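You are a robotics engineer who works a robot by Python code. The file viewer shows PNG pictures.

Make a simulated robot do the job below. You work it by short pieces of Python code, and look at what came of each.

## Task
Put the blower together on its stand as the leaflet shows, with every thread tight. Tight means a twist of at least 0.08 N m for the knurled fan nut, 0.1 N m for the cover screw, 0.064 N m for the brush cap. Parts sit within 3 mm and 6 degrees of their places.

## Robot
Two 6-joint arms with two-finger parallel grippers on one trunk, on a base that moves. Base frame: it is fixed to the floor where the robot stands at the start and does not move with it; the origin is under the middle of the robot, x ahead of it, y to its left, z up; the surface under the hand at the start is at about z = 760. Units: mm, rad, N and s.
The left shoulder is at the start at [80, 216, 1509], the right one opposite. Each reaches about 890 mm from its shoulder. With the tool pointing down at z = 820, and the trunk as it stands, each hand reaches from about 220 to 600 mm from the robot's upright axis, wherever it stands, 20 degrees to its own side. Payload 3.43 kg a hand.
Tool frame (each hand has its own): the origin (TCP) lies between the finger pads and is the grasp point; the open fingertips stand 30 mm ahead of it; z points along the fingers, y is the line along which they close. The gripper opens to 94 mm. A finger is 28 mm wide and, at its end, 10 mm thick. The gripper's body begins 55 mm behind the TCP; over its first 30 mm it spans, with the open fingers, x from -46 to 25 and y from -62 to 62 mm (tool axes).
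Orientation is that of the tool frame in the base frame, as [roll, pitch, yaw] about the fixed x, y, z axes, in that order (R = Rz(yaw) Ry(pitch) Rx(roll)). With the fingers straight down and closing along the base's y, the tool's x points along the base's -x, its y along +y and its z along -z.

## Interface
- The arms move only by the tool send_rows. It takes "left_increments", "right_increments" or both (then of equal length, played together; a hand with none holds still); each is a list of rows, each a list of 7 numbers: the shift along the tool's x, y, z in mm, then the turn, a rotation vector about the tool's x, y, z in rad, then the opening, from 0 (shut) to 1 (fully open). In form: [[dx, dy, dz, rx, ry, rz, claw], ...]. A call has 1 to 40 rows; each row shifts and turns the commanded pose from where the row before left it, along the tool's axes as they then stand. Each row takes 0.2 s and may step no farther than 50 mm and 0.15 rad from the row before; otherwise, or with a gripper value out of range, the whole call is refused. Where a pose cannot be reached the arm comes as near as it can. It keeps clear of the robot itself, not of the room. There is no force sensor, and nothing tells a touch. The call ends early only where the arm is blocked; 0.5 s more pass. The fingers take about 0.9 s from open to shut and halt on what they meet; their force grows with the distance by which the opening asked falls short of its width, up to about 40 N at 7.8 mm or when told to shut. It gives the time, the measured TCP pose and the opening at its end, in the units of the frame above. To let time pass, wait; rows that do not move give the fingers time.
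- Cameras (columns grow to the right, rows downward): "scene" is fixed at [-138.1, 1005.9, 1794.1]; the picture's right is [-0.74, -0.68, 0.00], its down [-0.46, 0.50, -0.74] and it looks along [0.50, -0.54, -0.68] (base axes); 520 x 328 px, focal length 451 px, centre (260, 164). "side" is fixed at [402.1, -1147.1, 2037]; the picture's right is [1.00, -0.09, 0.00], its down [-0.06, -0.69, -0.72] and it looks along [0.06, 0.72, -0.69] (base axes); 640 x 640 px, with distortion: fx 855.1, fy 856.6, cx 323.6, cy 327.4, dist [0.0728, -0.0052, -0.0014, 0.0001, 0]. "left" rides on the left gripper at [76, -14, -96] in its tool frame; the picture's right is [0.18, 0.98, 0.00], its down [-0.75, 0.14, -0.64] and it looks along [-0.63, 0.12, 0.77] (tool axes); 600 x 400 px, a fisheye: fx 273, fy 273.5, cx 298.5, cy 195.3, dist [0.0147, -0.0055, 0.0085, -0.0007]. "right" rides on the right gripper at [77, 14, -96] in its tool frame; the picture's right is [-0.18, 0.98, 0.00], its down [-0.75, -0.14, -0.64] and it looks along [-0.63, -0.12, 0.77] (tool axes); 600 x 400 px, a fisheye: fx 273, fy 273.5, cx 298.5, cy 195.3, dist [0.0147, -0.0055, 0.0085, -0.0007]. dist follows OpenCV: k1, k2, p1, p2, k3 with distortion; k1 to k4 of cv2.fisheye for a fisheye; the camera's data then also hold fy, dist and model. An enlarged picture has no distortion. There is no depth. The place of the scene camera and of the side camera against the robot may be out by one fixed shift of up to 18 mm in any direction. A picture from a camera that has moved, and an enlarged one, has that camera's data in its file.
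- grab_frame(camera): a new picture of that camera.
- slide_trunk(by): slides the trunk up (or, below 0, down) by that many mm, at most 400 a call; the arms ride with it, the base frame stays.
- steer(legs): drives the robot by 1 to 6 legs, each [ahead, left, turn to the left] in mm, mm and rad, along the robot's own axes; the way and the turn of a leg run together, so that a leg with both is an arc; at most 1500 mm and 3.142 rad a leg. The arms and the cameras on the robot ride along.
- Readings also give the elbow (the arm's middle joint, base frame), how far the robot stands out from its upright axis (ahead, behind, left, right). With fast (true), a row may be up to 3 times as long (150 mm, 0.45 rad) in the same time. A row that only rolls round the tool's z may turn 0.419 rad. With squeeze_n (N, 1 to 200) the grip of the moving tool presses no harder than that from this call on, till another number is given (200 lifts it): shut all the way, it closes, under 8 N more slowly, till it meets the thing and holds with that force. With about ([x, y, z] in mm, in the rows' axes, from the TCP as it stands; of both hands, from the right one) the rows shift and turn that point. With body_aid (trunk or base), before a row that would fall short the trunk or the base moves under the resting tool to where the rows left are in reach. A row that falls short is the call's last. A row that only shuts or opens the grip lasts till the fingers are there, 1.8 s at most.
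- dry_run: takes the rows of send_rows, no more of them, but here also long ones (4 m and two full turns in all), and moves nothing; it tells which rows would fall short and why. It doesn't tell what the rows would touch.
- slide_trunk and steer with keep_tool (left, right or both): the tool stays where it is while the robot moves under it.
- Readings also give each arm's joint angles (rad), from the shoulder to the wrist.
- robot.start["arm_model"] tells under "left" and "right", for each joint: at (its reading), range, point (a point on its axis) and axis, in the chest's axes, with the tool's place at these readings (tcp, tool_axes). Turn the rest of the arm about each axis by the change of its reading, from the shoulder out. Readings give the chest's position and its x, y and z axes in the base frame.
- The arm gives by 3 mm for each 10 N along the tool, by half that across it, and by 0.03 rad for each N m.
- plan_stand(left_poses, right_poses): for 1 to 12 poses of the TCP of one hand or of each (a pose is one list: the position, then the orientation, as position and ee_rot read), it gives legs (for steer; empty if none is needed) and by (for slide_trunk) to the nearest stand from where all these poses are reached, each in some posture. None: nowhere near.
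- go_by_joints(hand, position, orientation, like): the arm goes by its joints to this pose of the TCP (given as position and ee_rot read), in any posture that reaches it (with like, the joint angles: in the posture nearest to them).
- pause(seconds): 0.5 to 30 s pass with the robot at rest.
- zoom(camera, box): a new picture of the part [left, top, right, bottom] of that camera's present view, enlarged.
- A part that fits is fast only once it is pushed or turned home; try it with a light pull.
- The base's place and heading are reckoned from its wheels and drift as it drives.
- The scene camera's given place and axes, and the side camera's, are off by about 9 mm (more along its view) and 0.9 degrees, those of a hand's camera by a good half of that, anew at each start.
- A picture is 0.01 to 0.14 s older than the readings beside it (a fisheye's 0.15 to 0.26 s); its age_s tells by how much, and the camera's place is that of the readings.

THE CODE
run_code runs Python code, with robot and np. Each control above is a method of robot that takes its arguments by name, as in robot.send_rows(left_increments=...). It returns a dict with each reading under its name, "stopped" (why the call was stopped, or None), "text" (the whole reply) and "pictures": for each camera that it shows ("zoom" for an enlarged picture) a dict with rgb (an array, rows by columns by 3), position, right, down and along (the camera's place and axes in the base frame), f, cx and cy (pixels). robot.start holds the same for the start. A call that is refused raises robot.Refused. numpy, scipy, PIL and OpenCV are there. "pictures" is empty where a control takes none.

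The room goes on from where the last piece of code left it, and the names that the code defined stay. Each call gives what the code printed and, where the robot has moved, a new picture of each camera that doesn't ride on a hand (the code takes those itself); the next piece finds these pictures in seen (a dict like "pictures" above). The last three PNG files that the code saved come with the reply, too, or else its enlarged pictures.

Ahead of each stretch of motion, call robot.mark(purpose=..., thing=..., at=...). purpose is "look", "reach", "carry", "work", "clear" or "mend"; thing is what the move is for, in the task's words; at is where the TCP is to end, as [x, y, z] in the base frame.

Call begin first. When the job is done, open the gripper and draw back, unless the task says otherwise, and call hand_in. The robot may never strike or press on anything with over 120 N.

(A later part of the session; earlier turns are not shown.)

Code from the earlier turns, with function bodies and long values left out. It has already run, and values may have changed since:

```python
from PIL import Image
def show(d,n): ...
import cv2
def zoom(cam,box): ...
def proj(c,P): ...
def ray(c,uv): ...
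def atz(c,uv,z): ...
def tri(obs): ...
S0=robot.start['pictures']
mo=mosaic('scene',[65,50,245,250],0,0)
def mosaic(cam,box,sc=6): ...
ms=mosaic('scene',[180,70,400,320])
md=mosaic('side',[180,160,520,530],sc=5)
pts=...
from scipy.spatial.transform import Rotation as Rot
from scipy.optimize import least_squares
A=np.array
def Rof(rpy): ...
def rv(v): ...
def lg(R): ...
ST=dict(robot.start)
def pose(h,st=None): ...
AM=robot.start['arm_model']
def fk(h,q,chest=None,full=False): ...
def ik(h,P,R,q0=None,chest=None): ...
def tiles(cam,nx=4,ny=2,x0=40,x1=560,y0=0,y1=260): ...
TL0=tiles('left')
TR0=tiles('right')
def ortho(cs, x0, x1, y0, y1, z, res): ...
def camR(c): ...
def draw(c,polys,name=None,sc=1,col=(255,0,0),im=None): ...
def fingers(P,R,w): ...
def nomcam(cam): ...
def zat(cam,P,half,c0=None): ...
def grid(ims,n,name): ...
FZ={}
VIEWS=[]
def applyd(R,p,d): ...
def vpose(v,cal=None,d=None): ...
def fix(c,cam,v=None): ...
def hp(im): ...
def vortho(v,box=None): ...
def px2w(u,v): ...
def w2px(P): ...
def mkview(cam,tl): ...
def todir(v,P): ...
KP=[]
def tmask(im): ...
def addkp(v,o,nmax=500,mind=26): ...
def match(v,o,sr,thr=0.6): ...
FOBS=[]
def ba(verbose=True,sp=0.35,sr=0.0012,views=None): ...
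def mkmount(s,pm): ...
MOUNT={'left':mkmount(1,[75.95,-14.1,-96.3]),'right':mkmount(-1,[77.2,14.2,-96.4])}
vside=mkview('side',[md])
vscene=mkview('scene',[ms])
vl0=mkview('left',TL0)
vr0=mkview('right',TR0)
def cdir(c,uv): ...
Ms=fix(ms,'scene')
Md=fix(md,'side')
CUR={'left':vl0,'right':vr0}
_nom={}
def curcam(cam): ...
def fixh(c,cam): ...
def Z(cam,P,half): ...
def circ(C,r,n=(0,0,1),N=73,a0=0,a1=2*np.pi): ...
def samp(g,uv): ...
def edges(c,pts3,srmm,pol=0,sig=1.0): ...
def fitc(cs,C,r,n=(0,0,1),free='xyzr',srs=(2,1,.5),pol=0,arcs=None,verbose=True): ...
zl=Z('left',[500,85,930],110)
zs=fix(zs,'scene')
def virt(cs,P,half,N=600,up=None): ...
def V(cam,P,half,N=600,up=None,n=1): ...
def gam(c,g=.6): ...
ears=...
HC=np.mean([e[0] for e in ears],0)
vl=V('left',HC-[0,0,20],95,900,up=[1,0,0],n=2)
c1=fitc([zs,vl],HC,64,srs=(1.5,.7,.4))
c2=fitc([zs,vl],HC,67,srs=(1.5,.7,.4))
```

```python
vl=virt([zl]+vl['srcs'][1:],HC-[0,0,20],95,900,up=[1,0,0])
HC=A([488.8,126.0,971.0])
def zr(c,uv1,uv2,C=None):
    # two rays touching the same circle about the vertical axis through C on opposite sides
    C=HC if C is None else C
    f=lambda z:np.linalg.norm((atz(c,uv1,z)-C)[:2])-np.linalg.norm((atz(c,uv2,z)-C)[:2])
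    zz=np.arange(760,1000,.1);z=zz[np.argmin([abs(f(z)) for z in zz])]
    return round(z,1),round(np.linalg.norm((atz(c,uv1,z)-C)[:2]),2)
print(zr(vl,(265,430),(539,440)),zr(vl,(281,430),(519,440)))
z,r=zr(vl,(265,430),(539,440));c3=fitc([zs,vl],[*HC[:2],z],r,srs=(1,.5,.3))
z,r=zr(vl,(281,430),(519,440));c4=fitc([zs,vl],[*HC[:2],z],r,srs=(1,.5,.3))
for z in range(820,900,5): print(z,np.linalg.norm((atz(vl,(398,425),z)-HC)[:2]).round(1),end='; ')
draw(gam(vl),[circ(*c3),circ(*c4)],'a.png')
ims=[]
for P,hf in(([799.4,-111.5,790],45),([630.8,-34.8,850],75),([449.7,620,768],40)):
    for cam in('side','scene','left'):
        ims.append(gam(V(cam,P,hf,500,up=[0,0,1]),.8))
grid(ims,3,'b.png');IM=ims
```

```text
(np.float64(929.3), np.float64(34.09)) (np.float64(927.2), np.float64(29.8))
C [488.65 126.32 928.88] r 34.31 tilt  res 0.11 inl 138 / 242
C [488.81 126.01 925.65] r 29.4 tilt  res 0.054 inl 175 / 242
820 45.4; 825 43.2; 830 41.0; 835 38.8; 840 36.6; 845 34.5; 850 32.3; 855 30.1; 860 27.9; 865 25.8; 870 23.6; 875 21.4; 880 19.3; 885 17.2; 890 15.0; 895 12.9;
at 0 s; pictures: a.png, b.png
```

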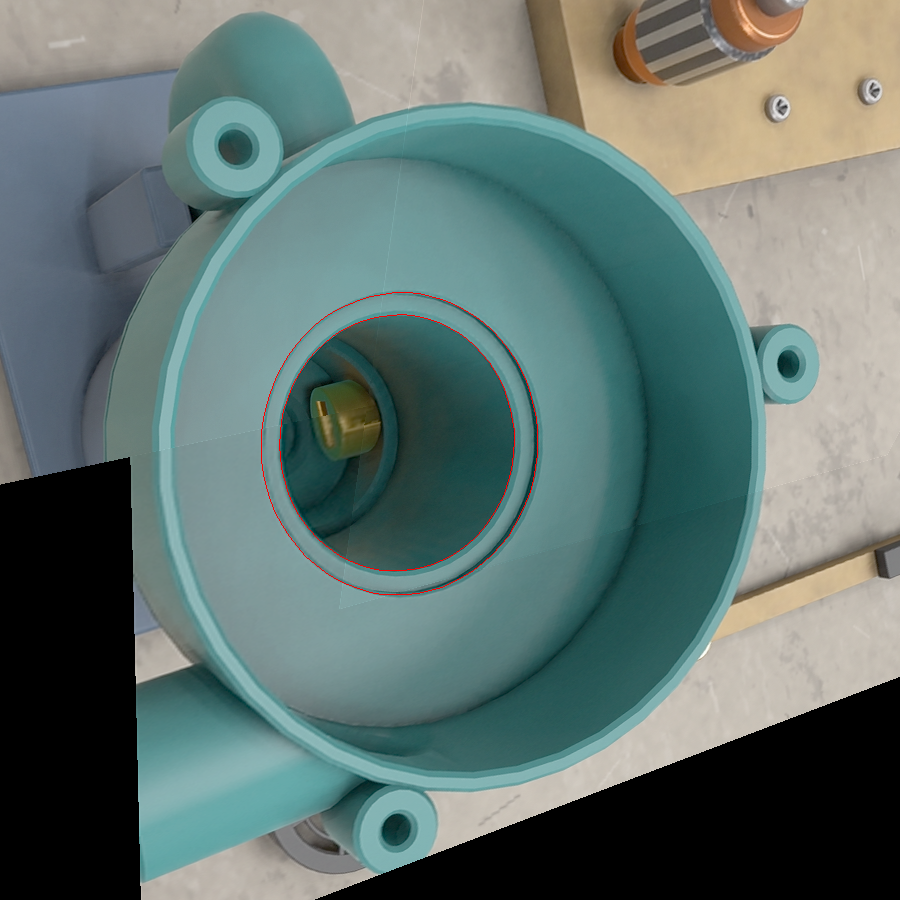

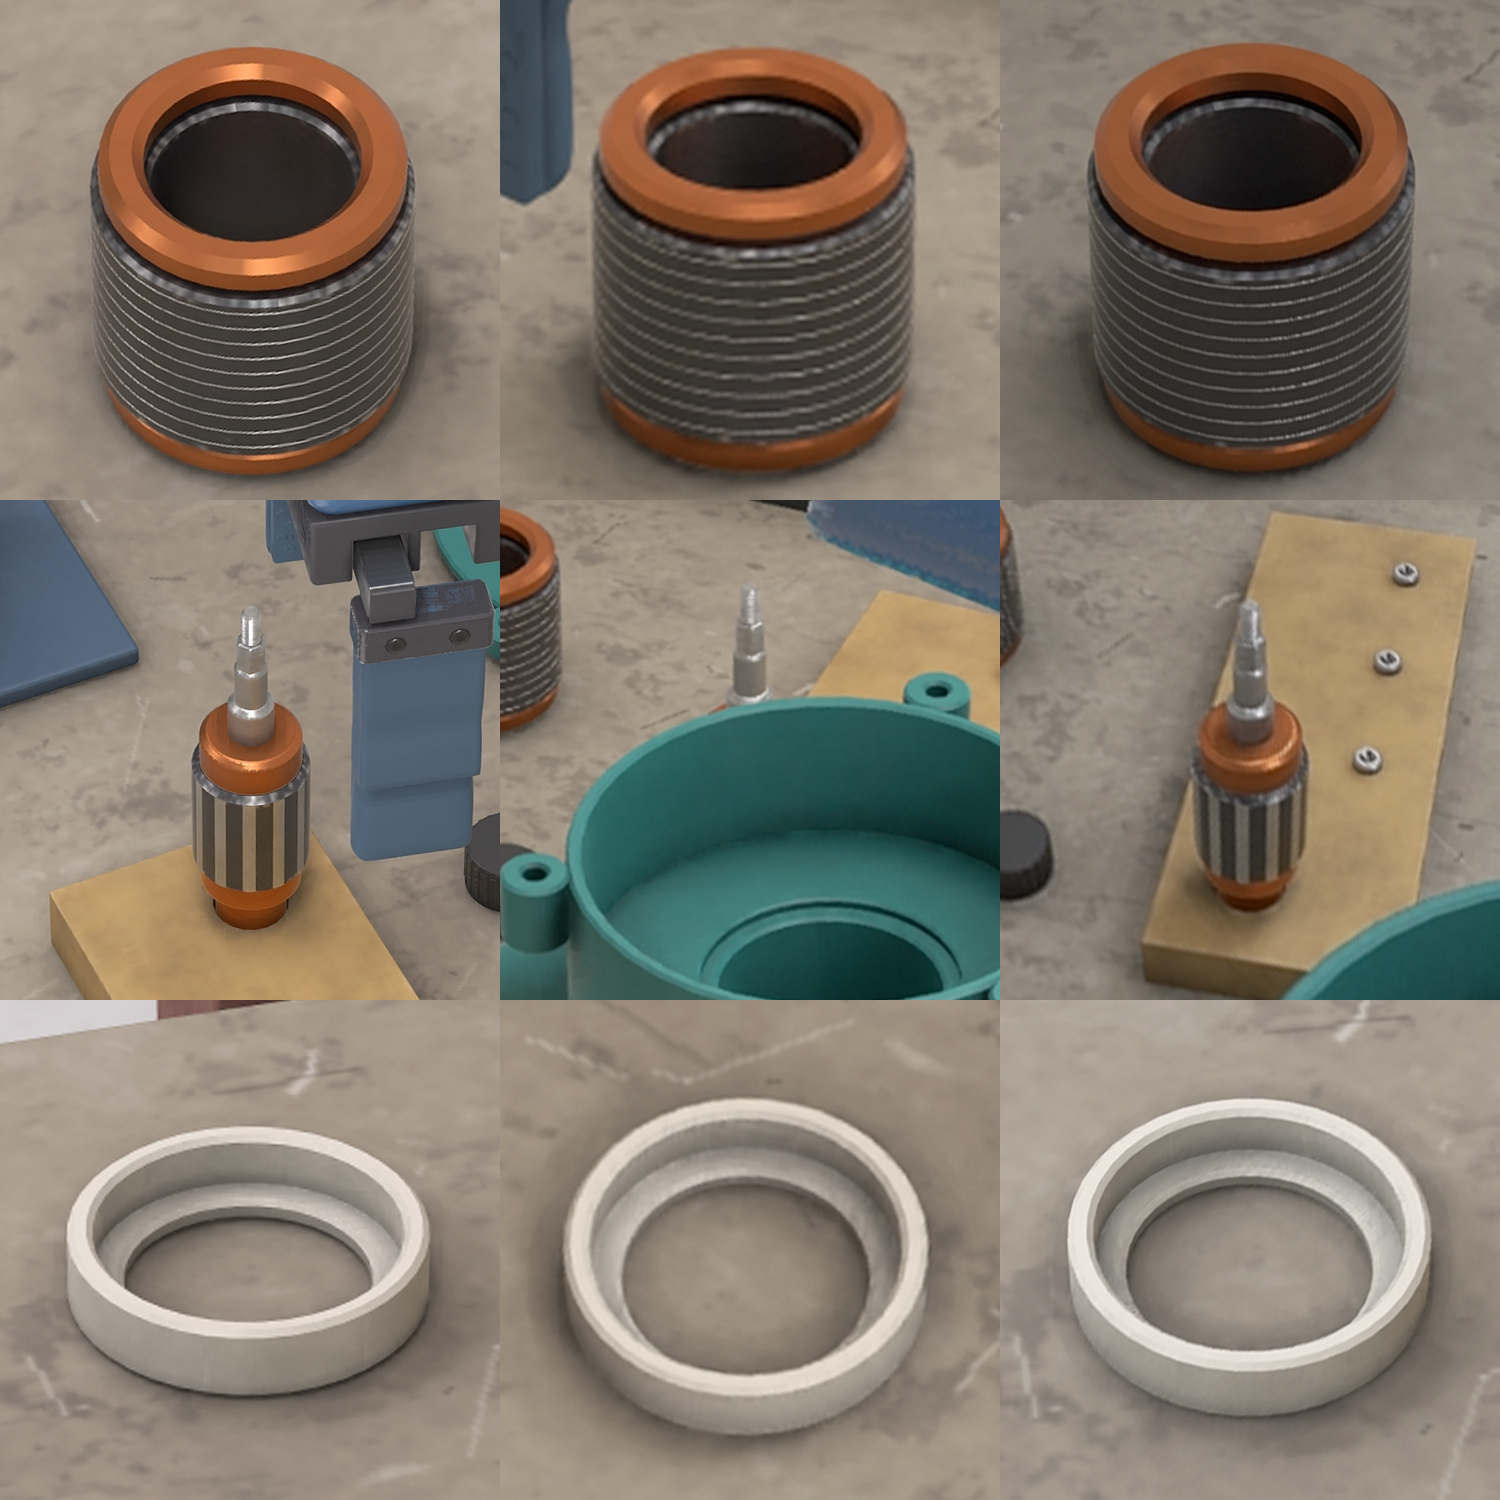

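```python
a=fix(mosaic('scene',[320,100,520,328],sc=4),'scene');show(a,'a.png')
b=fix(mosaic('side',[0,150,330,640],sc=2.5),'side');show(b,'b.png')
RD=np.diag([-1.,1,-1])
def Rz(a): return rv([0,0,a])
def down(yaw): return Rz(yaw)@RD
def p6(P,R): return [float(x) for x in np.r_[P,Rot.from_matrix(R).as_euler('xyz')]]
r=robot.plan_stand(right_poses=[p6([799,-111,830],down(0)),p6([489,126,1030],down(0.5)),p6([631,-35,900],down(0))]);print(r['text'])
```

```text
legs: [[150.0, -75.0, 0.0], [0.0, 0.0, 1.047]]
by: 0.0
at 0 s; pictures: scene, side, a.png, b.png
```

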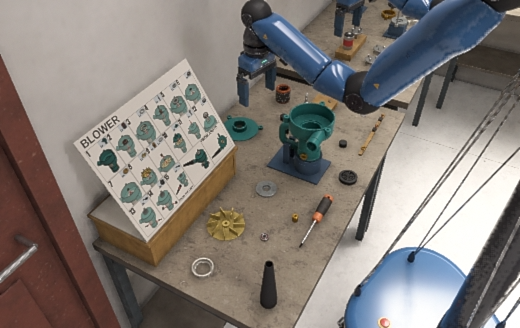

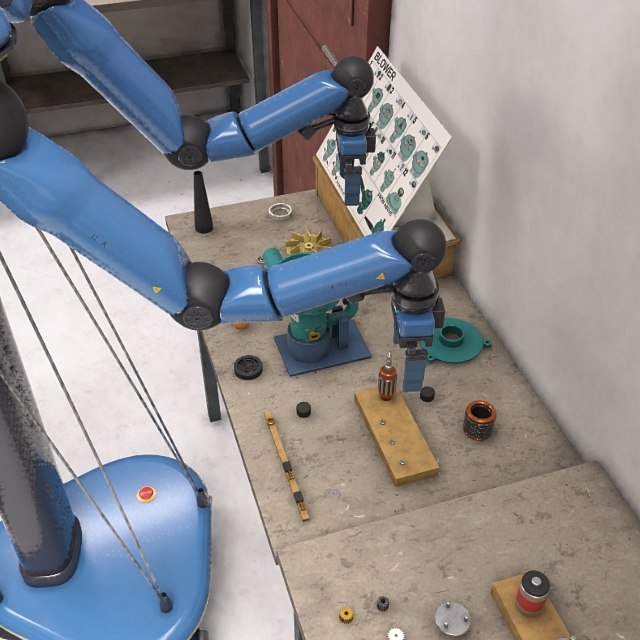

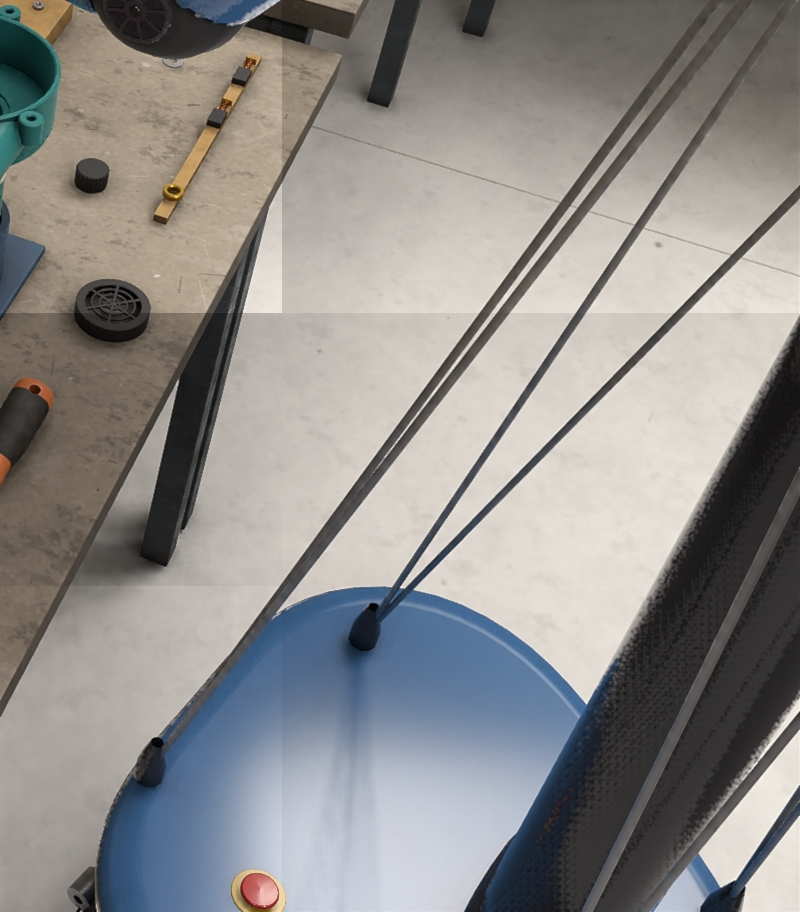

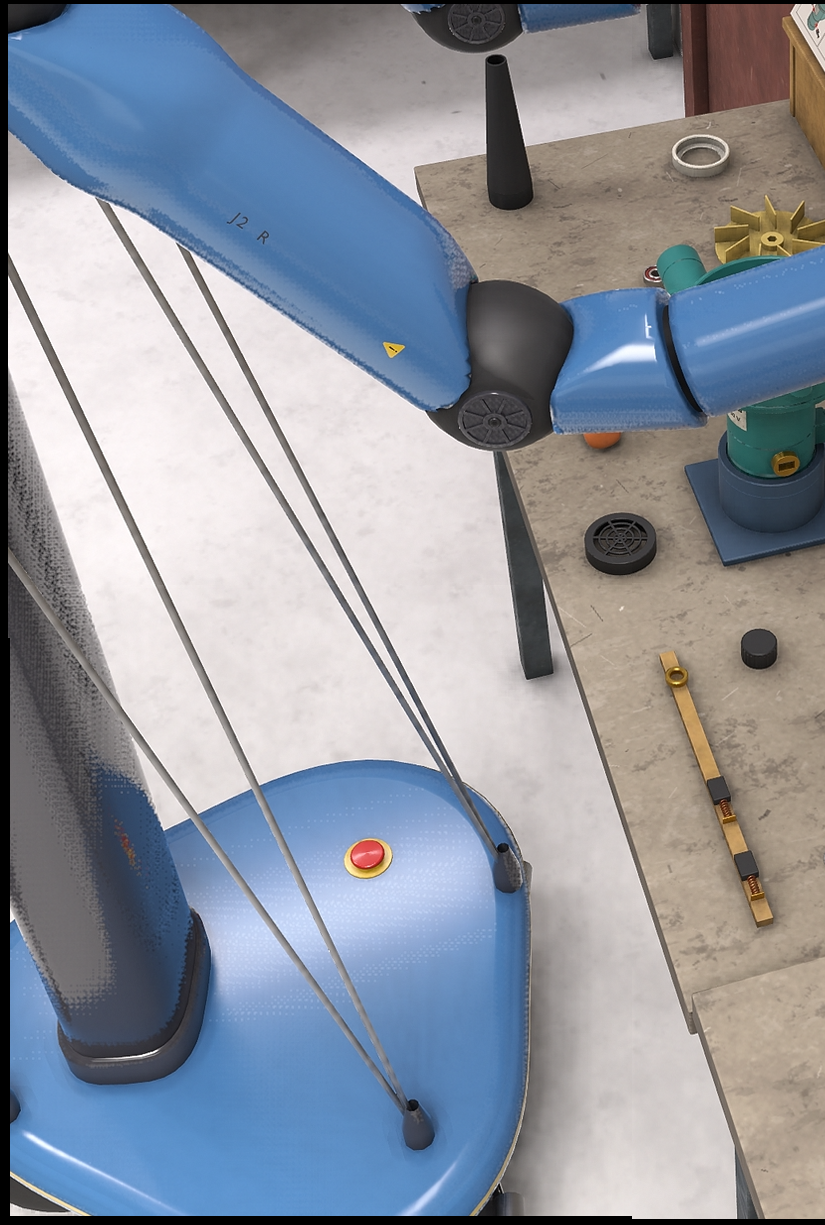

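```python
pL,e=tri([(a,(156,742)),(b,(503,847))]);print('strut L',pL,e)
pR,e=tri([(a,(372,607)),(b,(412,1104))]);print('strut R',pR,e)
def line3(c1,l1,c2,l2,z):
    n1=np.cross(ray(c1,l1[0]),ray(c1,l1[1]));n2=np.cross(ray(c2,l2[0]),ray(c2,l2[1]))
    return np.linalg.solve(A([n1,n2,[0,0,1]]),[n1@c1['position'],n2@c2['position'],z])
for z in(500,760,1000):
    print(z,line3(a,((158,742),(715,2)),b,((503,847),(103,205)),z),line3(a,((158,742),(752,2)),b,((503,847),(183,247)),z),line3(a,((372,607),(790,2)),b,((412,1104),(10,260)),z))
print('table edge',atz(a,(340,56),759),atz(a,(2,700),759),atz(b,(416,168),759))
print('leg',atz(a,(167,565),0),atz(b,(551,677),0))
print('base front',atz(b,(530,950),200),atz(b,(520,1130),200))
def chest(x=0,y=0,z=1508,yaw=0): return (A([x,y,z],float),Rz(yaw))
for cz in(1508,1400,1300,1200,1100):
    print('chest',cz)
    for z in(790,830,950,1000,1060,1100,1150):
        ok=[r_ for r_ in range(100,720,10) if ik('right',A([80+r_,-216,z]),down(0),[0,.5,0,1.2,0,-1.7,0],chest(z=cz))[1]<.5]
        print('  z',z,(min(ok),max(ok)) if ok else None,end='')
    print()
```

```text
strut L [223.288 109.347 322.334] [0.24329068898901926, 0.24329068898895995]
strut R [ 151.397 -160.424  322.346] [0.8586960315664183, 0.8586960315662915]
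500 [186.588  87.491 500.   ] [182.392 113.54  500.   ] [ 125.924 -153.197  500.   ]
760 [134.769  52.614 760.   ] [124.319 116.577 760.   ] [  87.031 -136.301  760.   ]
1000 [  86.936   20.42  1000.   ] [  70.713  119.381 1000.   ] [  51.129 -120.705 1000.   ]
table edge [ 401.163 -353.679  759.   ] [209.161 424.15  759.   ] [162.587 628.525 759.   ]
leg [ 429.828 -308.786    0.   ] [239.817 600.457   0.   ]
base front [239.6    71.779 200.   ] [ 233.659 -124.04   200.   ]
chest 1508
  z 790 (100, 450)  z 830 (100, 490)  z 950 (100, 580)  z 1000 (100, 610)  z 1060 (110, 630)  z 1100 (510, 650)  z 1150 (570, 660)
chest 1400
  z 790 (100, 550)  z 830 (100, 570)  z 950 (110, 630)  z 1000 (520, 650)  z 1060 (580, 670)  z 1100 (610, 670)  z 1150 (640, 680)
chest 1300
  z 790 (100, 610)  z 830 (100, 630)  z 950 (580, 660)  z 1000 (610, 670)  z 1060 (650, 680)  z 1100 (660, 680)  z 1150 (670, 680)
chest 1200
  z 790 (500, 650)  z 830 (560, 660)  z 950 (640, 680)  z 1000 (660, 680)  z 1060 (670, 680)  z 1100 (670, 670)  z 1150 None
chest 1100
  z 790 (610, 670)  z 830 (630, 680)  z 950 (670, 680)  z 1000 (670, 670)  z 1060 None  z 1100 None  z 1150 None
at 0 s; pictures: none, as the robot has not moved
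```

```python
mo_c=dict(S0['scene']);mo_c=dict(rgb=mo,position=S0['scene']['position'],right=S0['scene']['right'],down=S0['scene']['down'],along=S0['scene']['along'],f=451*6,cx=(260-65)*6,cy=(164-50)*6);mo_c=fix(mo_c,'scene')
sd=fix(S0['side'],'side')
for n,p,q in(('TL',(50,559),(376,46)),('TR',(724,51),(450,138)),('BL',(494,1152),(322,162))):
    print(n,tri([(mo_c,p),(sd,q)]))
print('BR',atz(mo_c,(1020,577),868),'boxfoot',atz(mo_c,(1027,746),759),atz(Md,(1360,578),759),atz(Md,(690,183),759))
print('wall',atz(Md,(1362,562),759),atz(Md,(1699,1060),759))
TH=np.radians(13.85);Rt=Rz(TH)
def T2W(p): return HC*[1,1,0]+Rt@A(p,float)
def W2T(p): return Rt.T@(A(p,float)-HC*[1,1,0])
for e in ears: q=W2T(e[0]);print(q,np.degrees(np.arctan2(q[1],q[0])))
ims=[];SV={}
for nme,P,hf in(('plate',[520,290,763],45),('fan',[512,475,770],70),('bearing',[398,434,763],20),('nut',[380,320,770],22),('driver',[330,250,772],125)):
    for cam in('scene','left'):
        SV[nme,cam]=V(cam,P,hf,450,up=[0,0,1]);ims.append(gam(SV[nme,cam],.8))
grid(ims,4,'a.png')
ims=[]
for nme,P,hf in(('cover',[793,132,770],90),('capB',[720,-25,768],22),('screw',[622,-105,784],15),('brush',[443,-235,770],55)):
    for cam in('side','right' if nme!='brush' else 'scene'):
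        SV[nme,cam]=V(cam,P,hf,450,up=[0,0,1]);ims.append(gam(SV[nme,cam],.8))
grid(ims,4,'b.png')
```

```text
TL (array([ 689.203,  741.666, 1135.025]), [0.7037268783509358, 0.7037268783511722])
TR (array([ 789.015,  333.556, 1133.18 ]), [1.0961933754273716, 1.0961933754272513])
BL (array([559.991, 699.178, 855.504]), [0.6806302774060932, 0.6806302774058233])
BR [648.311 295.607 868.   ] boxfoot [639.784 305.283 759.   ] [838.081 350.698 759.   ] [549.953 691.995 759.   ]
wall [841.194 362.174 759.   ] [920.079  33.612 759.   ]
[ 65.331  39.49  972.622] 31.151554667298033
[ -0.454 -75.668 971.947] -90.34387676779374
[-65.974  38.82  971.651] 149.5268500140756
at 0 s; pictures: a.png, b.png
```

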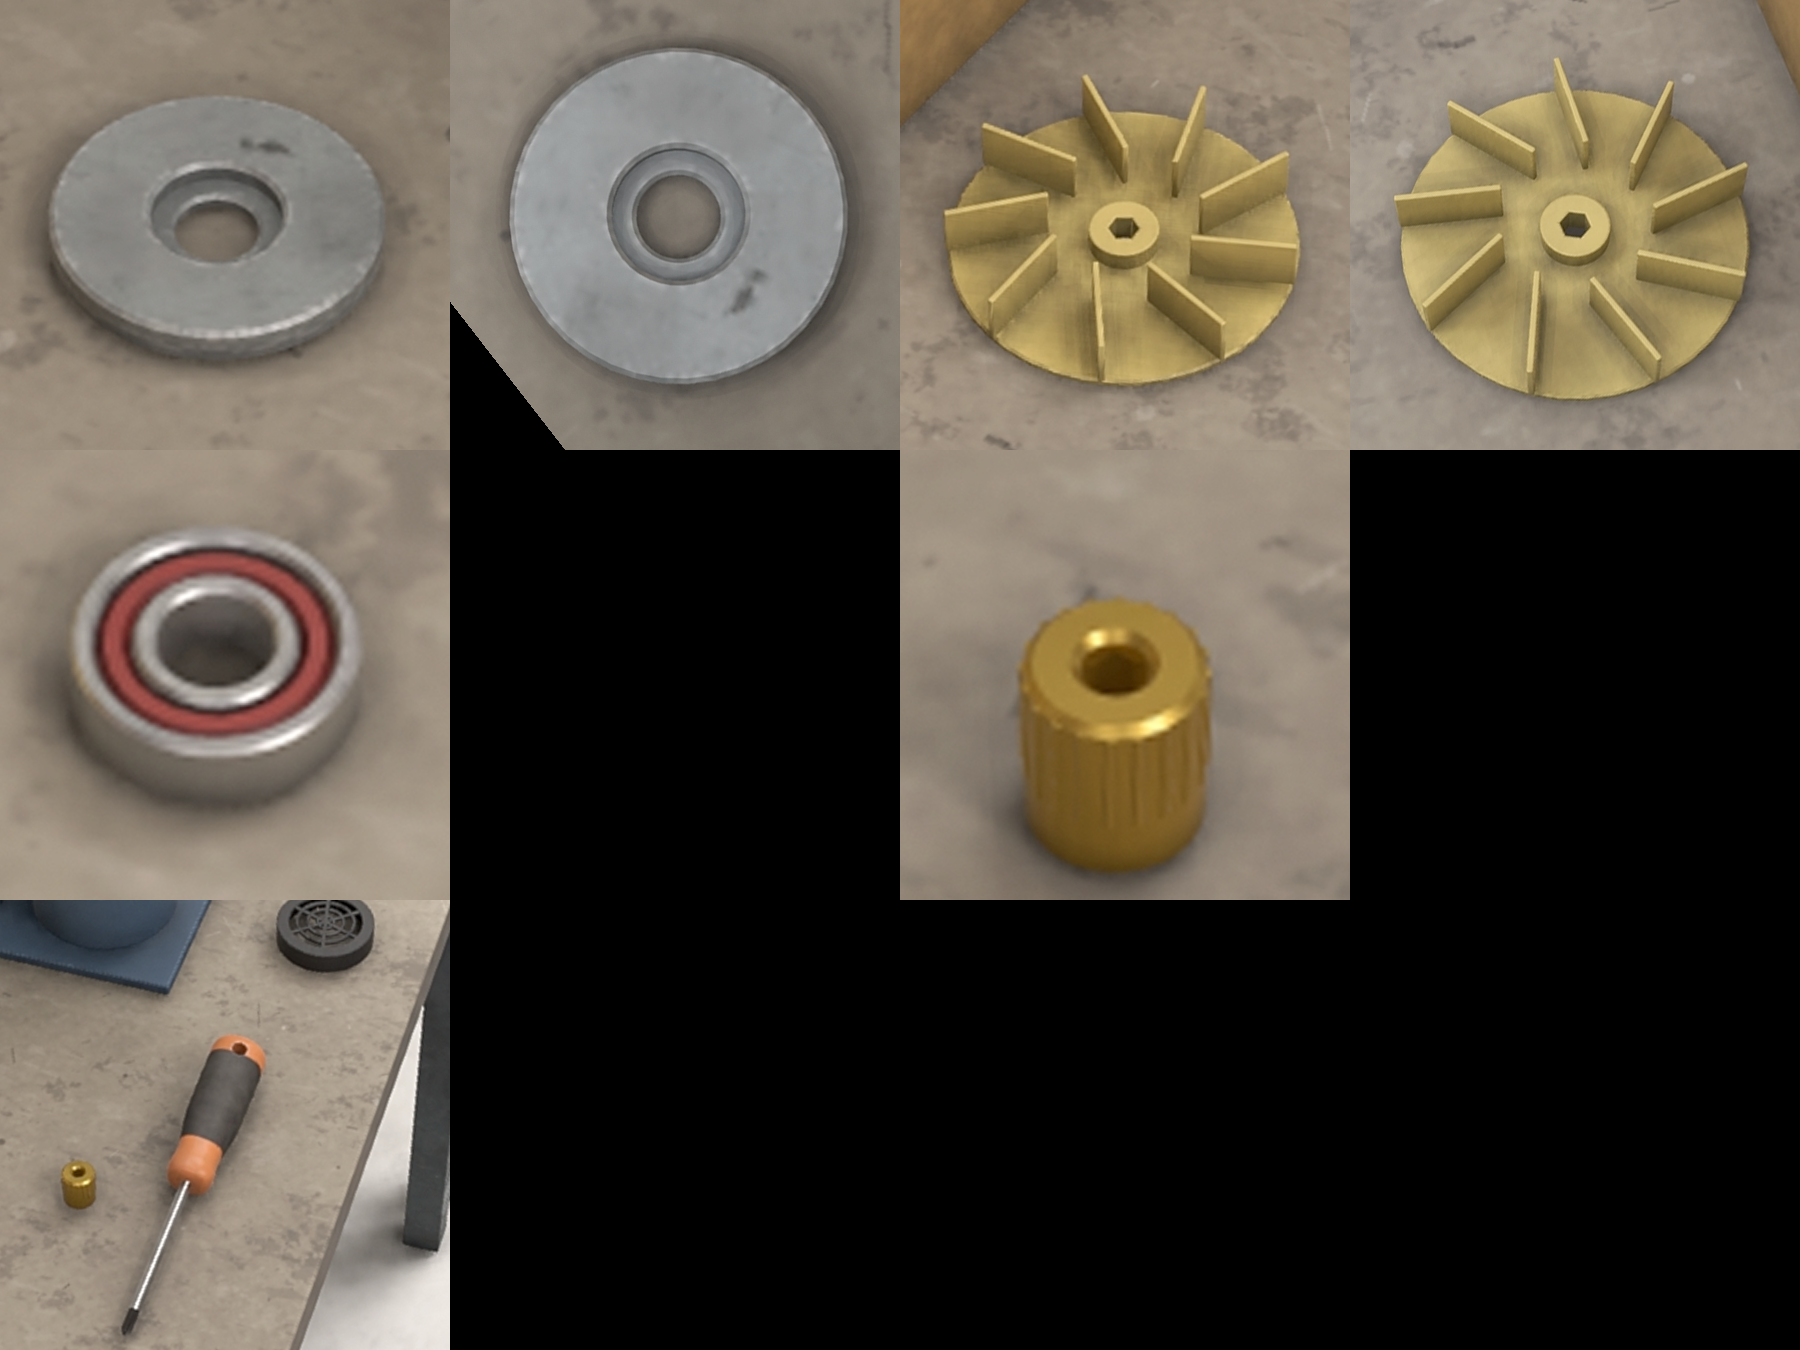

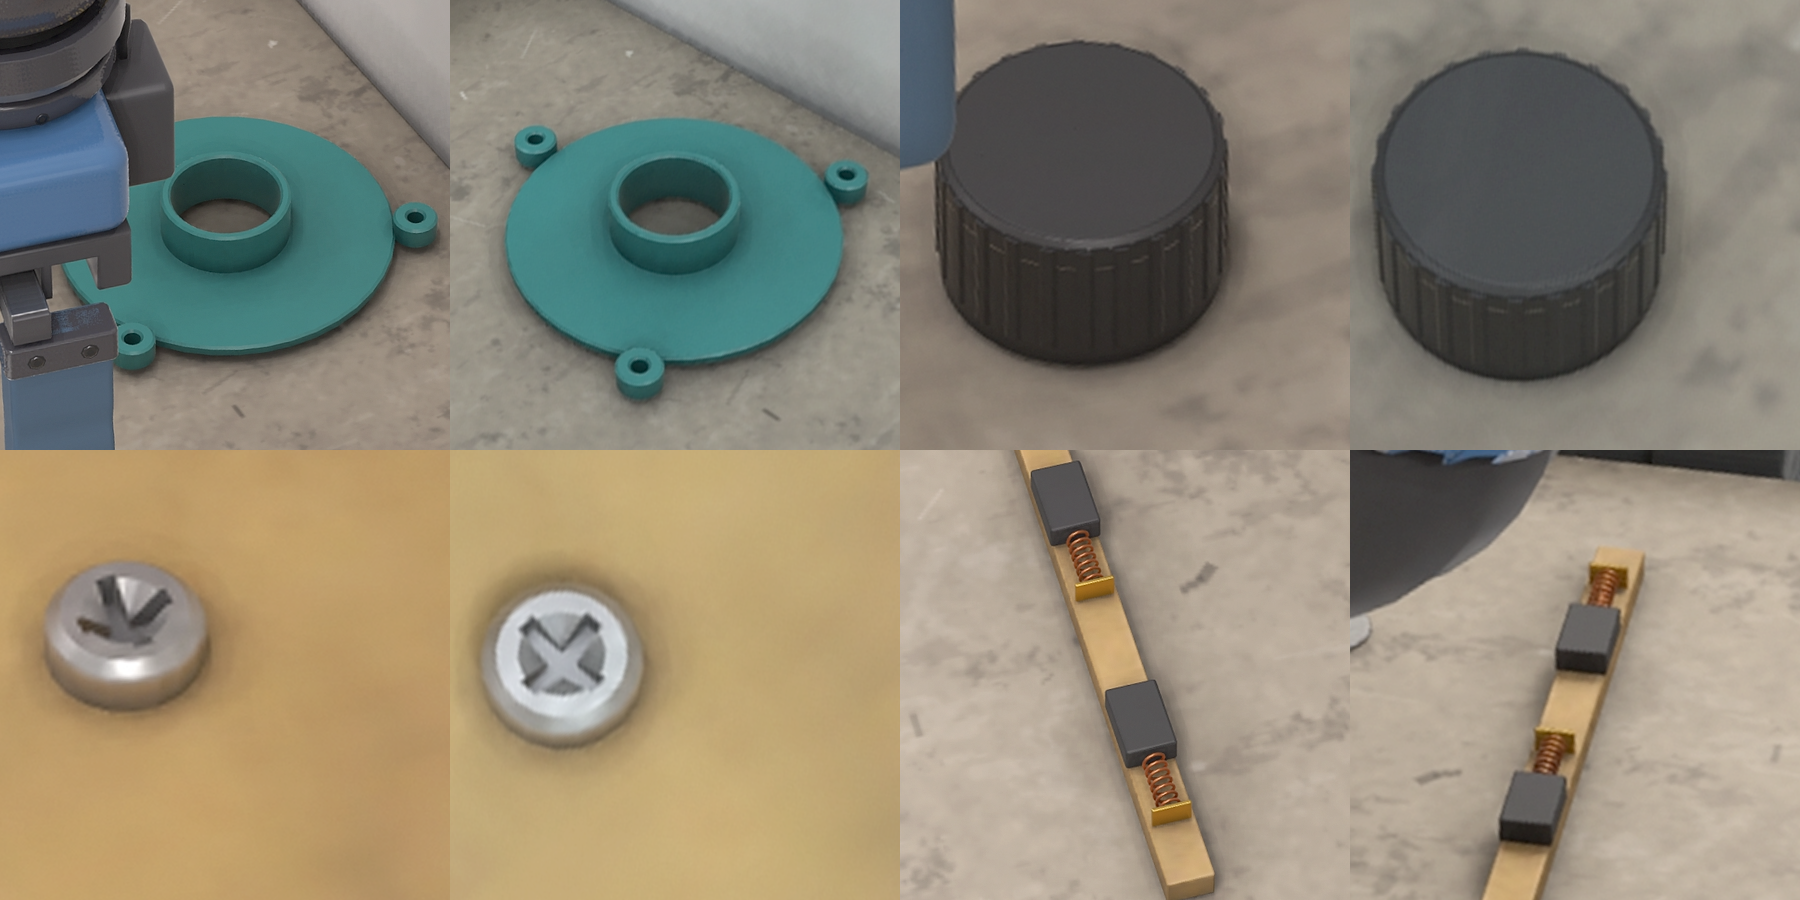

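```python
src=r'''
from scipy.spatial import cKDTree
def cylpts(C,r,z0,z1,step=6):
    o=[circ([C[0],C[1],z],r,N=max(8,int(6.3*r/step))) for z in np.linspace(z0,z1,max(2,int((z1-z0)/step)+1))]
    return np.vstack(o)
def quad(a,b,c,step=10):
    a,b,c=map(lambda x:A(x,float),(a,b,c));n=max(2,int(np.linalg.norm(b-a)/step)+1);m=max(2,int(np.linalg.norm(c-a)/step)+1)
    return (a+np.linspace(0,1,n)[:,None,None]*(b-a)+np.linspace(0,1,m)[None,:,None]*(c-a)).reshape(-1,3)
def boxpts(lo,hi,step=8):
    x0,y0,z0=lo;x1,y1,z1=hi
    return np.vstack([quad([x0,y0,z],[x1,y0,z],[x0,y1,z],step) for z in(z0,z1)]+[quad([x0,y,z0],[x1,y,z0],[x0,y,z1],step) for y in(y0,y1)]+[quad([x,y0,z0],[x,y1,z0],[x,y0,z1],step) for x in(x0,x1)])
def TW(p): return A(p,float)@Rt.T+HC*[1,1,0]
def tube(a,b,r,step=5):
    a=A(a,float);b=A(b,float);L=np.linalg.norm(b-a)
    return np.vstack([circ(a+(b-a)*t,r,b-a,N=max(8,int(6.3*r/step))) for t in np.linspace(0,1,int(L/step)+2)])
OB={}
OB['housing']=np.vstack([cylpts(HC,68,922,971,3),cylpts(HC,64,930,971,3),cylpts(HC,56,912,913,4),cylpts(HC,45,905,906,4),cylpts(HC,35,815,905,4),cylpts(HC,41,765,818,4)]+[cylpts(e[0],9,950,972,3) for e in ears]+[TW(boxpts([35,-11,838],[112,11,925],5)),TW(boxpts([52,-23,765],[74,23,850],5)),TW(tube([-45,40,950],[-45,100,950],18,4)),TW(boxpts([-62,-60,759],[110,60,766],6))])
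OB['leaflet']=np.vstack([quad([655,292,855],[557,700,855],[790,330,1136]),quad([635,300,759],[543,695,759],[635,300,857]),quad([635,300,759],[840,348,759],[635,300,857]),quad([790,335,857],[840,348,857],[790,335,1100]),quad([655,300,857],[790,335,857],[720,317,990])])
OB['nozzle']=cylpts([259.3,572.9],21,759,920)
OB['armature']=np.vstack([cylpts([630.8,-34.8],18,780,860),cylpts([630.8,-34.8],6,860,908)])
OB['stator']=cylpts([799.4,-111.5],29,759,816)
OB['block']=TW(boxpts([74,-378,759],[160,-160,782]))
OB['wall']=quad([841+0.24*-400,362+400,759],[920+0.24*500,34-500,759],[841-96,762,1500],20)
def handpts(h,w):
    s=-1 if h=='left' else 1
    o=[boxpts([-46,-62,-85],[25,62,-55]),boxpts([-50,-50,-130],[28,50,-85]),cylpts([0,0],45,-165,-125,10),boxpts([66,s*14-20,-122],[102,s*14+20,-84]),boxpts([30,s*10-14,-150],[95,s*10+14,-120])]
    for k in(-1,1):
        o.append(boxpts([-14,k*(w/2+5)-5,14],[14,k*(w/2+5)+5,30],4));o.append(boxpts([-16,k*(w/2+8)-8,-55],[16,k*(w/2+8)+8,14],5))
    return np.vstack(o)
def robsph(h,q,ch):
    P,R,pts=fk(h,q,ch,True);S,E,W=pts[1],pts[3],pts[5]
    c=[S+(E-S)*t for t in np.linspace(.2,1,7)]+[pts[4]+(W-pts[4])*t for t in np.linspace(-.3,1,8)]
    return A(c),A([70]*6+[62]+[55]*8),P,R
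def clear(h,q,ch,w=60,skip=(),other=None):
    c,r,P,R=robsph(h,q,ch);hp_=handpts(h,w)@R.T+P;o={}
    for k,v in OB.items():
        if k in skip: continue
        t=cKDTree(v);o[k]=min((t.query(c)[0]-r).min(),t.query(hp_)[0].min())
    o['table_arm']=(c[:,2]-r).min()-759;o['table']=hp_[:,2].min()-759
    if other is not None:
        h2,q2,w2=other;c2,r2,P2,R2=robsph(h2,q2,ch);hp2=handpts(h2,w2)@R2.T+P2;t=cKDTree(hp2)
        o['other']=min(t.query(hp_)[0].min(),(t.query(c)[0]-r).min(),(cKDTree(hp_).query(c2)[0]-r2).min(),(np.linalg.norm(c[:,None]-c2[None],axis=2)-r[:,None]-r2[None]).min())
    return o
STAND=[np.zeros(3)];SI=[0]
PIV=A([489.,126,0])
def b2w(P,R,s=None):
    s=STAND[SI[0]] if s is None else s;Q=Rz(s[2]);return PIV+Q@(P-PIV)+[s[0],s[1],0],Q@R
def w2b(P,R):
    s=STAND[SI[0]];Q=Rz(-s[2]);return PIV+Q@(A(P,float)-[s[0],s[1],0]-PIV),Q@R
def chestW():
    return b2w(A(ST['chest position'],float),A(ST['chest axes'],float).T)
def meas(h): return b2w(*pose(h))
def cmd(h): return b2w(*CMD[h][:2])
def oth(h): return 'left' if h=='right' else 'right'
def path(h,wps,v=220,w=0.7,blend=25,acc=500,n=None,g0=None):
    """wps: list of (P,R,width) in world; None keeps the value. returns per-row poses"""
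    P,R=cmd(h);g=CMD[h][2];K=[(P,R,g)]
    for p,r,gg in wps:
        P=P if p is None else A(p,float);R=R if r is None else r;g=g if gg is None else gg;K.append((P,R,g))
    Ps=[];Rs=[];Gs=[];Ls=[]
    for (p0,r0,g0),(p1,r1,g1) in zip(K[:-1],K[1:]):
        d=lg(r0.T@r1);pure=np.linalg.norm(d[:2])<.01*abs(d[2]) and np.linalg.norm(p1-p0)<3 and w>0.75
        L=max(np.linalg.norm(p1-p0),np.linalg.norm(d)*v/(w if pure else min(w,.7)),abs(g1-g0)*v/400,1e-3);m=max(2,int(L/1)+1)
        t=np.arange(m)/m
        Ps.append(p0+t[:,None]*(p1-p0));Rs.append(r0@Rot.from_rotvec(t[:,None]*d).as_matrix());Gs.append(g0+t*(g1-g0));Ls.append(np.full(m,L/m))
    Ps=np.vstack(Ps+[K[-1][0][None]]);Rs=np.concatenate(Rs+[K[-1][1][None]]);Gs=np.r_[np.concatenate(Gs),K[-1][2]];S=np.r_[0,np.cumsum(np.concatenate(Ls))]
    L=S[-1];ta=min(v/acc,np.sqrt(L/acc));vm=acc*ta;T=L/vm+ta;N=max(1,int(np.ceil(T/.2)))
    if n: N=max(N,n)
    out=[]
    for i in range(1,N+1):
        t=T*i/N;s=.5*acc*t*t if t<ta else (L-.5*acc*(T-t)**2 if t>T-ta else vm*(t-ta/2))
        b=min(blend,s,L-s)
        if i==N: out.append(K[-1]);break
        ss=np.linspace(s-b,s+b,21);p=A([np.interp(ss,S,Ps[:,j]).mean() for j in range(3)])
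        j=np.clip(np.searchsorted(S,s)-1,0,len(S)-2);f=(s-S[j])/(S[j+1]-S[j])
        r=Rs[j]@rv(f*lg(Rs[j].T@Rs[j+1]))
        out.append((p,r,float(np.interp(s,S,Gs))))
    return out
def check(pl,ch=None,skip=(),q0=None,quiet=False):
    ch=ch or chestW();qs={h:A((q0 or {}).get(h,ST[h+'_joint angles']),float) for h in('left','right')};res={};ok=True
    N=max(len(v) for v in pl.values());worst={h:{} for h in pl};emax={h:(0,0) for h in pl};mg={h:(9,0) for h in pl};ws={h:CMD[h][2] for h in qs};dq={h:0 for h in pl}
    for i in range(N):
        for h,v in pl.items():
            P,R,g=v[min(i,len(v)-1)];q,e=ik(h,P,R,qs[h],ch);dq[h]=max(dq[h],abs(q-qs[h]).max());qs[h]=q;ws[h]=g
            if e>emax[h][0]: emax[h]=(round(e,1),i)
            rg=A(AM[h]['range']);m=np.minimum(q-rg[:,0],rg[:,1]-q);m[2]=9
            if m.min()<mg[h][0] and i>0: mg[h]=(round(float(m.min()),2),int(m.argmin()))
        for h in pl:
            for k,c in clear(h,qs[h],ch,ws[h],skip,(oth(h),qs[oth(h)],ws[oth(h)])).items():
                if c<worst[h].get(k,(1e9,))[0]: worst[h][k]=(int(c),i)
    if not quiet:
        for h in pl: print(h,'rows',len(pl[h]),'ikerr',emax[h],'margin',mg[h],'dq',round(dq[h],2),'q',qs[h].round(2),{k:v for k,v in worst[h].items() if v[0]<60})
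    return qs,max(e[0] for e in emax.values())
def torows(h,ps):
    P,R,_=CMD[h];rows=[]
    for p,r,g in ps:
        p,r=w2b(p,r);rows.append([float(x) for x in np.r_[R.T@(p-P),lg(R.T@r),np.clip(g/94,0,1)]]);P,R=p,r
    return rows
def upd(r):
    for k in r:
        if k not in('pictures',): ST[k]=r[k]
def err(h):
    p,r=meas(h);P,R=cmd(h);return p-P,lg(r@R.T)
def rep(h):
    p,r=meas(h);e=err(h);print(h,'t',ST['time_s'],'pos',p.round(1),'err',e[0].round(1),(e[1]*1e3).round(0),'w',ST[h+'_grip_width'],'q',A(ST[h+'_joint angles']).round(2),'chest z',ST['chest position'][2])
def run(pl,sq=None,quiet=False):
    N=max(len(v) for v in pl.values());pl={h:list(v)+[v[-1]]*(N-len(v)) for h,v in pl.items()}
    for a in range(0,N,40):
        kw={h+'_increments':torows(h,v[a:a+40]) for h,v in pl.items()}
        if sq: kw['squeeze_n']=sq
        r=robot.send_rows(**kw);upd(r)
        for h,v in pl.items():
            p,R,g=v[a:a+40][-1];CMD[h]=[*w2b(p,R),g]
        extra=[l for l in r['text'].split('\n') if not any(l.startswith(k) for k in('time_s','left_','right_','trunk tr','robot x','stands out','chest '))]
        if extra: print(extra)
        if r['stopped']:
            print('STOPPED',r['stopped'])
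            for h in pl: rep(h)
            raise RuntimeError('stopped')
    if not quiet:
        for h in pl: rep(h)
    return r
def both(a,b,ka={},kb={}):
    pa=path('left',a,**ka);pb=path('right',b,**kb);n=max(len(pa),len(pb))
    return {'left':path('left',a,n=n,**ka),'right':path('right',b,n=n,**kb)}
def go(h,wps,sq=None,quiet=False,**k): return run({h:path(h,wps,**k)},sq,quiet)
def grip(h,wd,sq=None,quiet=False):
    P,R=cmd(h);return run({h:[(P,R,wd)]},sq,quiet)
def ride(r):
    c0=(A(ST['chest position'],float),A(ST['chest axes'],float).T);upd(r)
    for h in CMD: CMD[h]=[*pose(h),CMD[h][2]]
def mark(p,t,at): robot.mark(purpose=p,thing=t,at=[float(x) for x in w2b(at,np.eye(3))[0]])
'''
open('motion.py','w').write(src);exec(src)
CMD={h:[*pose(h),94.] for h in('left','right')}
STA=A([799.4,-111.5]);RING=A([449.7,619.9])
for bx,by in((110,27),(115,0)):
  for cz in(1300,1330):
    ch=chest(bx,by,cz)
    for h,P,yaw in(('right',[*STA,833],0.1),('right',[*STA,900],0.1),('left',[*RING,790],.9),('left',[*RING,850],.9)):
        q,e=ik(h,A(P),down(yaw),[0,.5,0,1.2,0,-1.7,0],ch);print(bx,by,cz,h,P[2],round(e,1),q.round(2),{k:int(v) for k,v in clear(h,q,ch,80).items() if v<80})
ch=chest(110,27,1508)
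for h in('left','right'):
  for z in(960,1056,1075):
    q,e=ik(h,A([*HC[:2],z]),down(0),[0,.5,0,1.2,0,-1.7,0],ch);print(h,z,round(e,1),q.round(2),{k:int(v) for k,v in clear(h,q,ch,60).items() if v<80})
```

```text
110 27 1300 right 833 0.0 [-0.13  0.86  0.    0.65  0.   -1.51  0.03] {'armature': 77, 'stator': 11, 'block': 67, 'table': 43}
110 27 1300 right 900 0.0 [-0.13  0.84  0.    0.9   0.   -1.74  0.03] {'stator': 55}
110 27 1300 left 790 0.0 [ 0.97  0.29  0.    1.49 -0.   -1.78 -0.07] {'leaflet': 33, 'nozzle': 62, 'table': 0}
110 27 1300 left 850 0.0 [ 0.97  0.32  0.    1.64 -0.   -1.96 -0.07] {'leaflet': 58, 'nozzle': 73, 'table': 60}
110 27 1330 right 833 0.0 [-0.13  0.93  0.    0.42  0.   -1.35  0.03] {'armature': 77, 'stator': 11, 'block': 67, 'table': 43}
110 27 1330 right 900 0.0 [-0.13  0.84  0.    0.81  0.   -1.65  0.03] {'stator': 55}
110 27 1330 left 790 0.0 [ 0.97  0.29  0.    1.4  -0.   -1.69 -0.07] {'leaflet': 33, 'nozzle': 68, 'table': 0}
110 27 1330 left 850 0.0 [ 0.97  0.3   0.    1.57 -0.   -1.87 -0.07] {'leaflet': 58, 'table': 60}
115 0 1300 right 833 0.0 [-0.17  0.86  0.    0.66  0.   -1.52  0.07] {'armature': 77, 'stator': 11, 'block': 67, 'table': 43}
115 0 1300 right 900 0.0 [-0.17  0.84  0.    0.91  0.   -1.75  0.07] {'stator': 55}
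115 0 1300 left 790 0.0 [ 1.01  0.35  0.    1.41 -0.   -1.76 -0.11] {'leaflet': 33, 'nozzle': 69, 'table': 0}
115 0 1300 left 850 0.0 [ 1.01  0.38  0.    1.56 -0.   -1.93 -0.11] {'leaflet': 58, 'table': 60}
115 0 1330 right 833 0.0 [-0.17  0.92  0.    0.44  0.   -1.36  0.07] {'armature': 77, 'stator': 11, 'block': 67, 'table': 43}
115 0 1330 right 900 0.0 [-0.17  0.84  0.    0.82  0.   -1.65  0.07] {'stator': 55}
115 0 1330 left 790 0.0 [ 1.01  0.35  0.    1.32 -0.   -1.66 -0.11] {'leaflet': 33, 'nozzle': 75, 'table': 0}
115 0 1330 left 850 0.0 [ 1.01  0.36  0.    1.49 -0.   -1.85 -0.11] {'leaflet': 58, 'table': 60}
left 960 0.0 [-0.37 -0.1   0.    1.85  0.   -1.75  0.37] {'housing': 15}
left 1056 8.8 [-0.37 -0.06  0.    2.11  0.   -2.01  0.37] {'housing': 54}
left 1075 19.2 [-0.37 -0.07  0.    2.16  0.   -2.01  0.37] {'housing': 65}
right 960 0.0 [-0.81  0.22  0.    1.48  0.   -1.7   0.81] {'housing': 15}
right 1056 0.0 [-0.81  0.26  0.    1.73  0.   -1.98  0.81] {'housing': 59}
right 1075 6.5 [-0.81  0.26  0.    1.77  0.   -2.01  0.81] {'housing': 73}
at 0 s; pictures: none, as the robot has not moved
```

```python
pl=both([([340,593,1052],down(.9),76)],[([689,-138,1092],down(.2),76)])
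q,e=check(pl)
if e<1:
    mark('reach','stator',[*STA,833])
    r=run(pl);print(r['text']);print(r['pictures'].keys())
```

```text
left rows 12 ikerr (7.8, 3) margin (0.0, 5) dq 0.1 q [ 0.97  0.32  0.    1.63  0.   -1.94 -0.07] {}
right rows 12 ikerr (0.0, 11) margin (0.09, 5) dq 0.07 q [-0.13  0.84  0.    0.86  0.   -1.7  -0.07] {}
at 0 s; pictures: none, as the robot has not moved
```

```python
pl=both([([535,440,1060],down(.45),85),([340,593,1052],down(.9),76)],[([689,-138,1092],down(.2),76)],ka=dict(blend=70))
q,e=check(pl)
if e<1:
    mark('reach','stator',[*STA,833])
    r=run(pl);print(r['text']);print(r['pictures'].keys())
```

```text
left rows 13 ikerr (0.0, 12) margin (0.01, 5) dq 0.09 q [ 0.97  0.32  0.    1.63  0.   -1.94 -0.07] {}
right rows 13 ikerr (0.0, 12) margin (0.09, 5) dq 0.07 q [-0.13  0.84  0.    0.86  0.   -1.7  -0.07] {}
["left joints allow a turn about the tool's z of: [2.793, -2.967]", "right joints allow a turn about the tool's z of: [2.967, -2.793]"]
left t 3.5 pos [ 339.8  592.5 1052.3] err [-0.2 -0.5  0.3] [-2. -1. -1.] w 76.6 q [ 0.97  0.32  0.    1.63  0.   -1.95 -0.07] chest z 1507.9
right t 3.5 pos [ 689.5 -137.3 1091.9] err [ 0.5  0.7 -0.1] [-2.  4.  5.] w 75.9 q [-0.13  0.84  0.    0.86 -0.   -1.7  -0.08] chest z 1507.9
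time_s: 3.5
left_position: [339.8, 592.5, 1052.3]
left_ee_rot: [-3.14, -0.001, -2.243]
left_grip_width: 76.6
left_joint angles: [0.969, 0.318, 0.0, 1.628, 0.002, -1.946, -0.07]
left_elbow: [162.9, 335.4, 1176.7]
right_position: [689.5, -137.3, 1091.9]
right_ee_rot: [-3.14, -0.004, -2.937]
right_grip_width: 75.9
right_joint angles: [-0.129, 0.84, 0.0, 0.855, -0.002, -1.698, -0.075]
right_elbow: [372.4, -179.4, 1296.1]
left joints allow a turn about the tool's z of: [2.793, -2.967]
right joints allow a turn about the tool's z of: [2.967, -2.793]
trunk travel left (down, up): [-840.0, 0.0]
robot x, y, heading: [-0.4, -1.0, -0.001]
stands out: [737.0, 332.0, 646.0, 304.0]
chest position: [0.1, 0.9, 1507.9]
chest axes: [[1.0, 0.0, -0.0001], [0.0, 1.0, -0.0001], [0.0001, 0.0001, 1.0]]
dict_keys([])
at 4 s; pictures: scene, side
```

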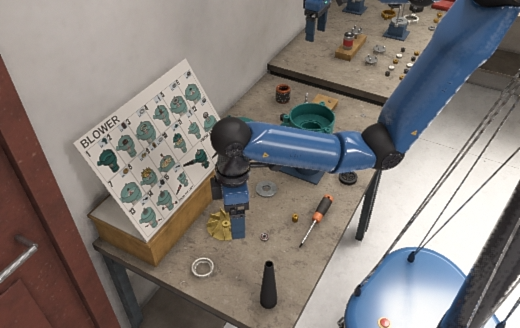

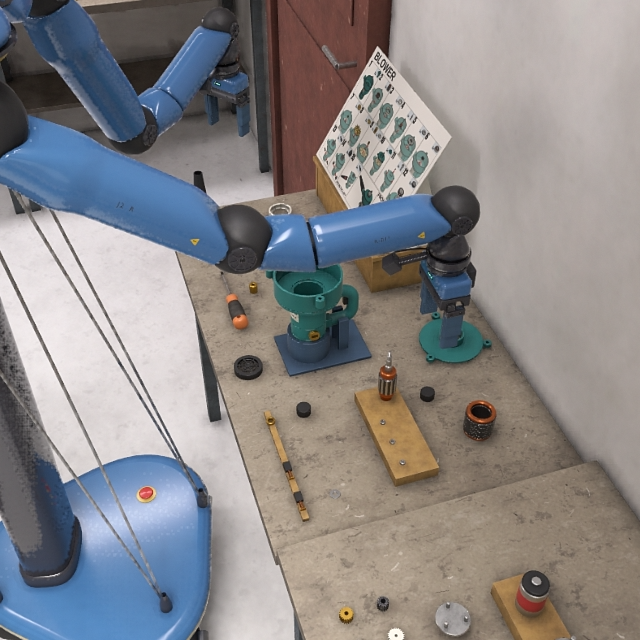

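```python
s=open('calib.py').read()
s=s.replace("""        R=dR@R;p=pt+d[:3]+dR@(p-pt)
""","""        R=dR@R;p=pt+d[:3]+dR@(p-pt)
        p,R=b2w(p,R,STAND[v.get('si',0)])
""")
s=s.replace("""    if v is None: R,p=applyd(camR(c),c['position'],CAL[cam])
""","""    if v is None:
        p,R=c['position'],camR(c)
        if cam in('left','right'): p,R=b2w(p,R)
        R,p=applyd(R,p,CAL[cam])
""")
s=s.replace("np.concatenate([v['d'] for v in hv])]","np.concatenate([v['d'] for v in hv]),np.ravel(STAND[1:])]")
s=s.replace("""v['d']=x[25+6*i:31+6*i].copy()
""","""v['d']=x[25+6*i:31+6*i].copy()
        for i in range(1,len(STAND)): STAND[i]=x[25+6*len(hv)+3*(i-1):][:3].copy()
""")
s=s.replace("""rv(hvw['d'][3:])@hvw['Rt']@q
""","""rv(hvw['d'][3:])@hvw['Rt']@q;P=b2w(P,R,STAND[hvw.get('si',0)])[0]
""")
s=s.replace("""        return np.concatenate(r)
    sc=np.r_[np.tile([1,1,1,1e-3,1e-3,1e-3],4),1,np.tile([1,1,1,1e-3,1e-3,1e-3],len(hv))]""","""        for st in STAND[1:]: r.append(st/[30,30,.05])
        return np.concatenate(r)
    sc=np.r_[np.tile([1,1,1,1e-3,1e-3,1e-3],4),1,np.tile([1,1,1,1e-3,1e-3,1e-3],len(hv)),np.tile([1,1,1e-3],len(STAND)-1)]""")
s=s.replace("d=np.zeros(6),obs={})","d=np.zeros(6),obs={},si=SI[0])")
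s=s.replace("print('zt',","print('stands',[(x*[1,1,1e3]).round(2) for x in STAND[1:]]);print('zt',")
# keep state
import re
s=s.replace("CAL={k:np.zeros(6) for k in('scene','side','left','right')}\n","").replace("ZT=[765.]\n","").replace("VIEWS=[] ","#").replace("KP=[];","").replace("FOBS=[] ","#").replace("POBS={} ","#")
open('calib.py','w').write(s);exec(s)
def snap(h,sr=14,add=True,name=None,newkp=False):
    raw=robot.grab_frame(camera=h)['pictures'][h];_nom[(h,ST['time_s'])]=raw
    tl=[raw]+[zoom(h,b) for b in([70,0,230,160],[220,0,380,160],[370,0,530,160],[200,120,400,290])]
    v=mkview(h,tl);v['name']=name or str(ST['time_s']);o=vortho(v);print(h,match(v,o,sr,.62))
    if newkp: print('new',addkp(v,o))
    if add: VIEWS.append(v)
    CUR[h]=v;return v
v1=snap('left');v2=snap('right');s=ba()
grid([v1['tiles'][0],v2['tiles'][0]],2,'a.png')
```

```text
left (185, array([ 1.093, -0.471,  0.   ]))
right (314, array([-0.033, -0.261,  0.   ]))
scene [-15.72  14.95   9.06] [-6.7 -4.8  1.6] sd [0.93 0.46 1.03] [0.1 0.6 0.5]
side [11.96  4.3  -2.31] [  5.9  -3.1 -10.4] sd [1.05 0.47 1.27] [0.2 0.6 0.5]
left [-3.35 -3.1  -7.06] [ 1.8  3.7 -7.5] sd [0.3  0.29 0.42] [0.9 1.  1. ]
right [4.28 0.71 6.84] [ 1.1 -1.   7.8] sd [0.31 0.3  0.44] [0.9 1.  1. ]
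stands []
zt 759.31 0.54
side  549 0.03 [0. 0. 0.] [0. 0. 0.]
scene  580 0.04 [0. 0. 0.] [0. 0. 0.]
left  663 0.04 [ 0.33 -0.19  0.49] [-0.4  0.1 -0.8]
right  343 0.06 [0.11 0.37 0.14] [-0.4  1.3 -0.6]
left 3.5 185 0.04 [-0.15  0.   -0.29] [0.3 0.2 1.2]
right 3.5 314 0.04 [-0.3  -0.19 -0.33] [ 0.8 -1.1  0.4]
at 4 s; pictures: a.png
```

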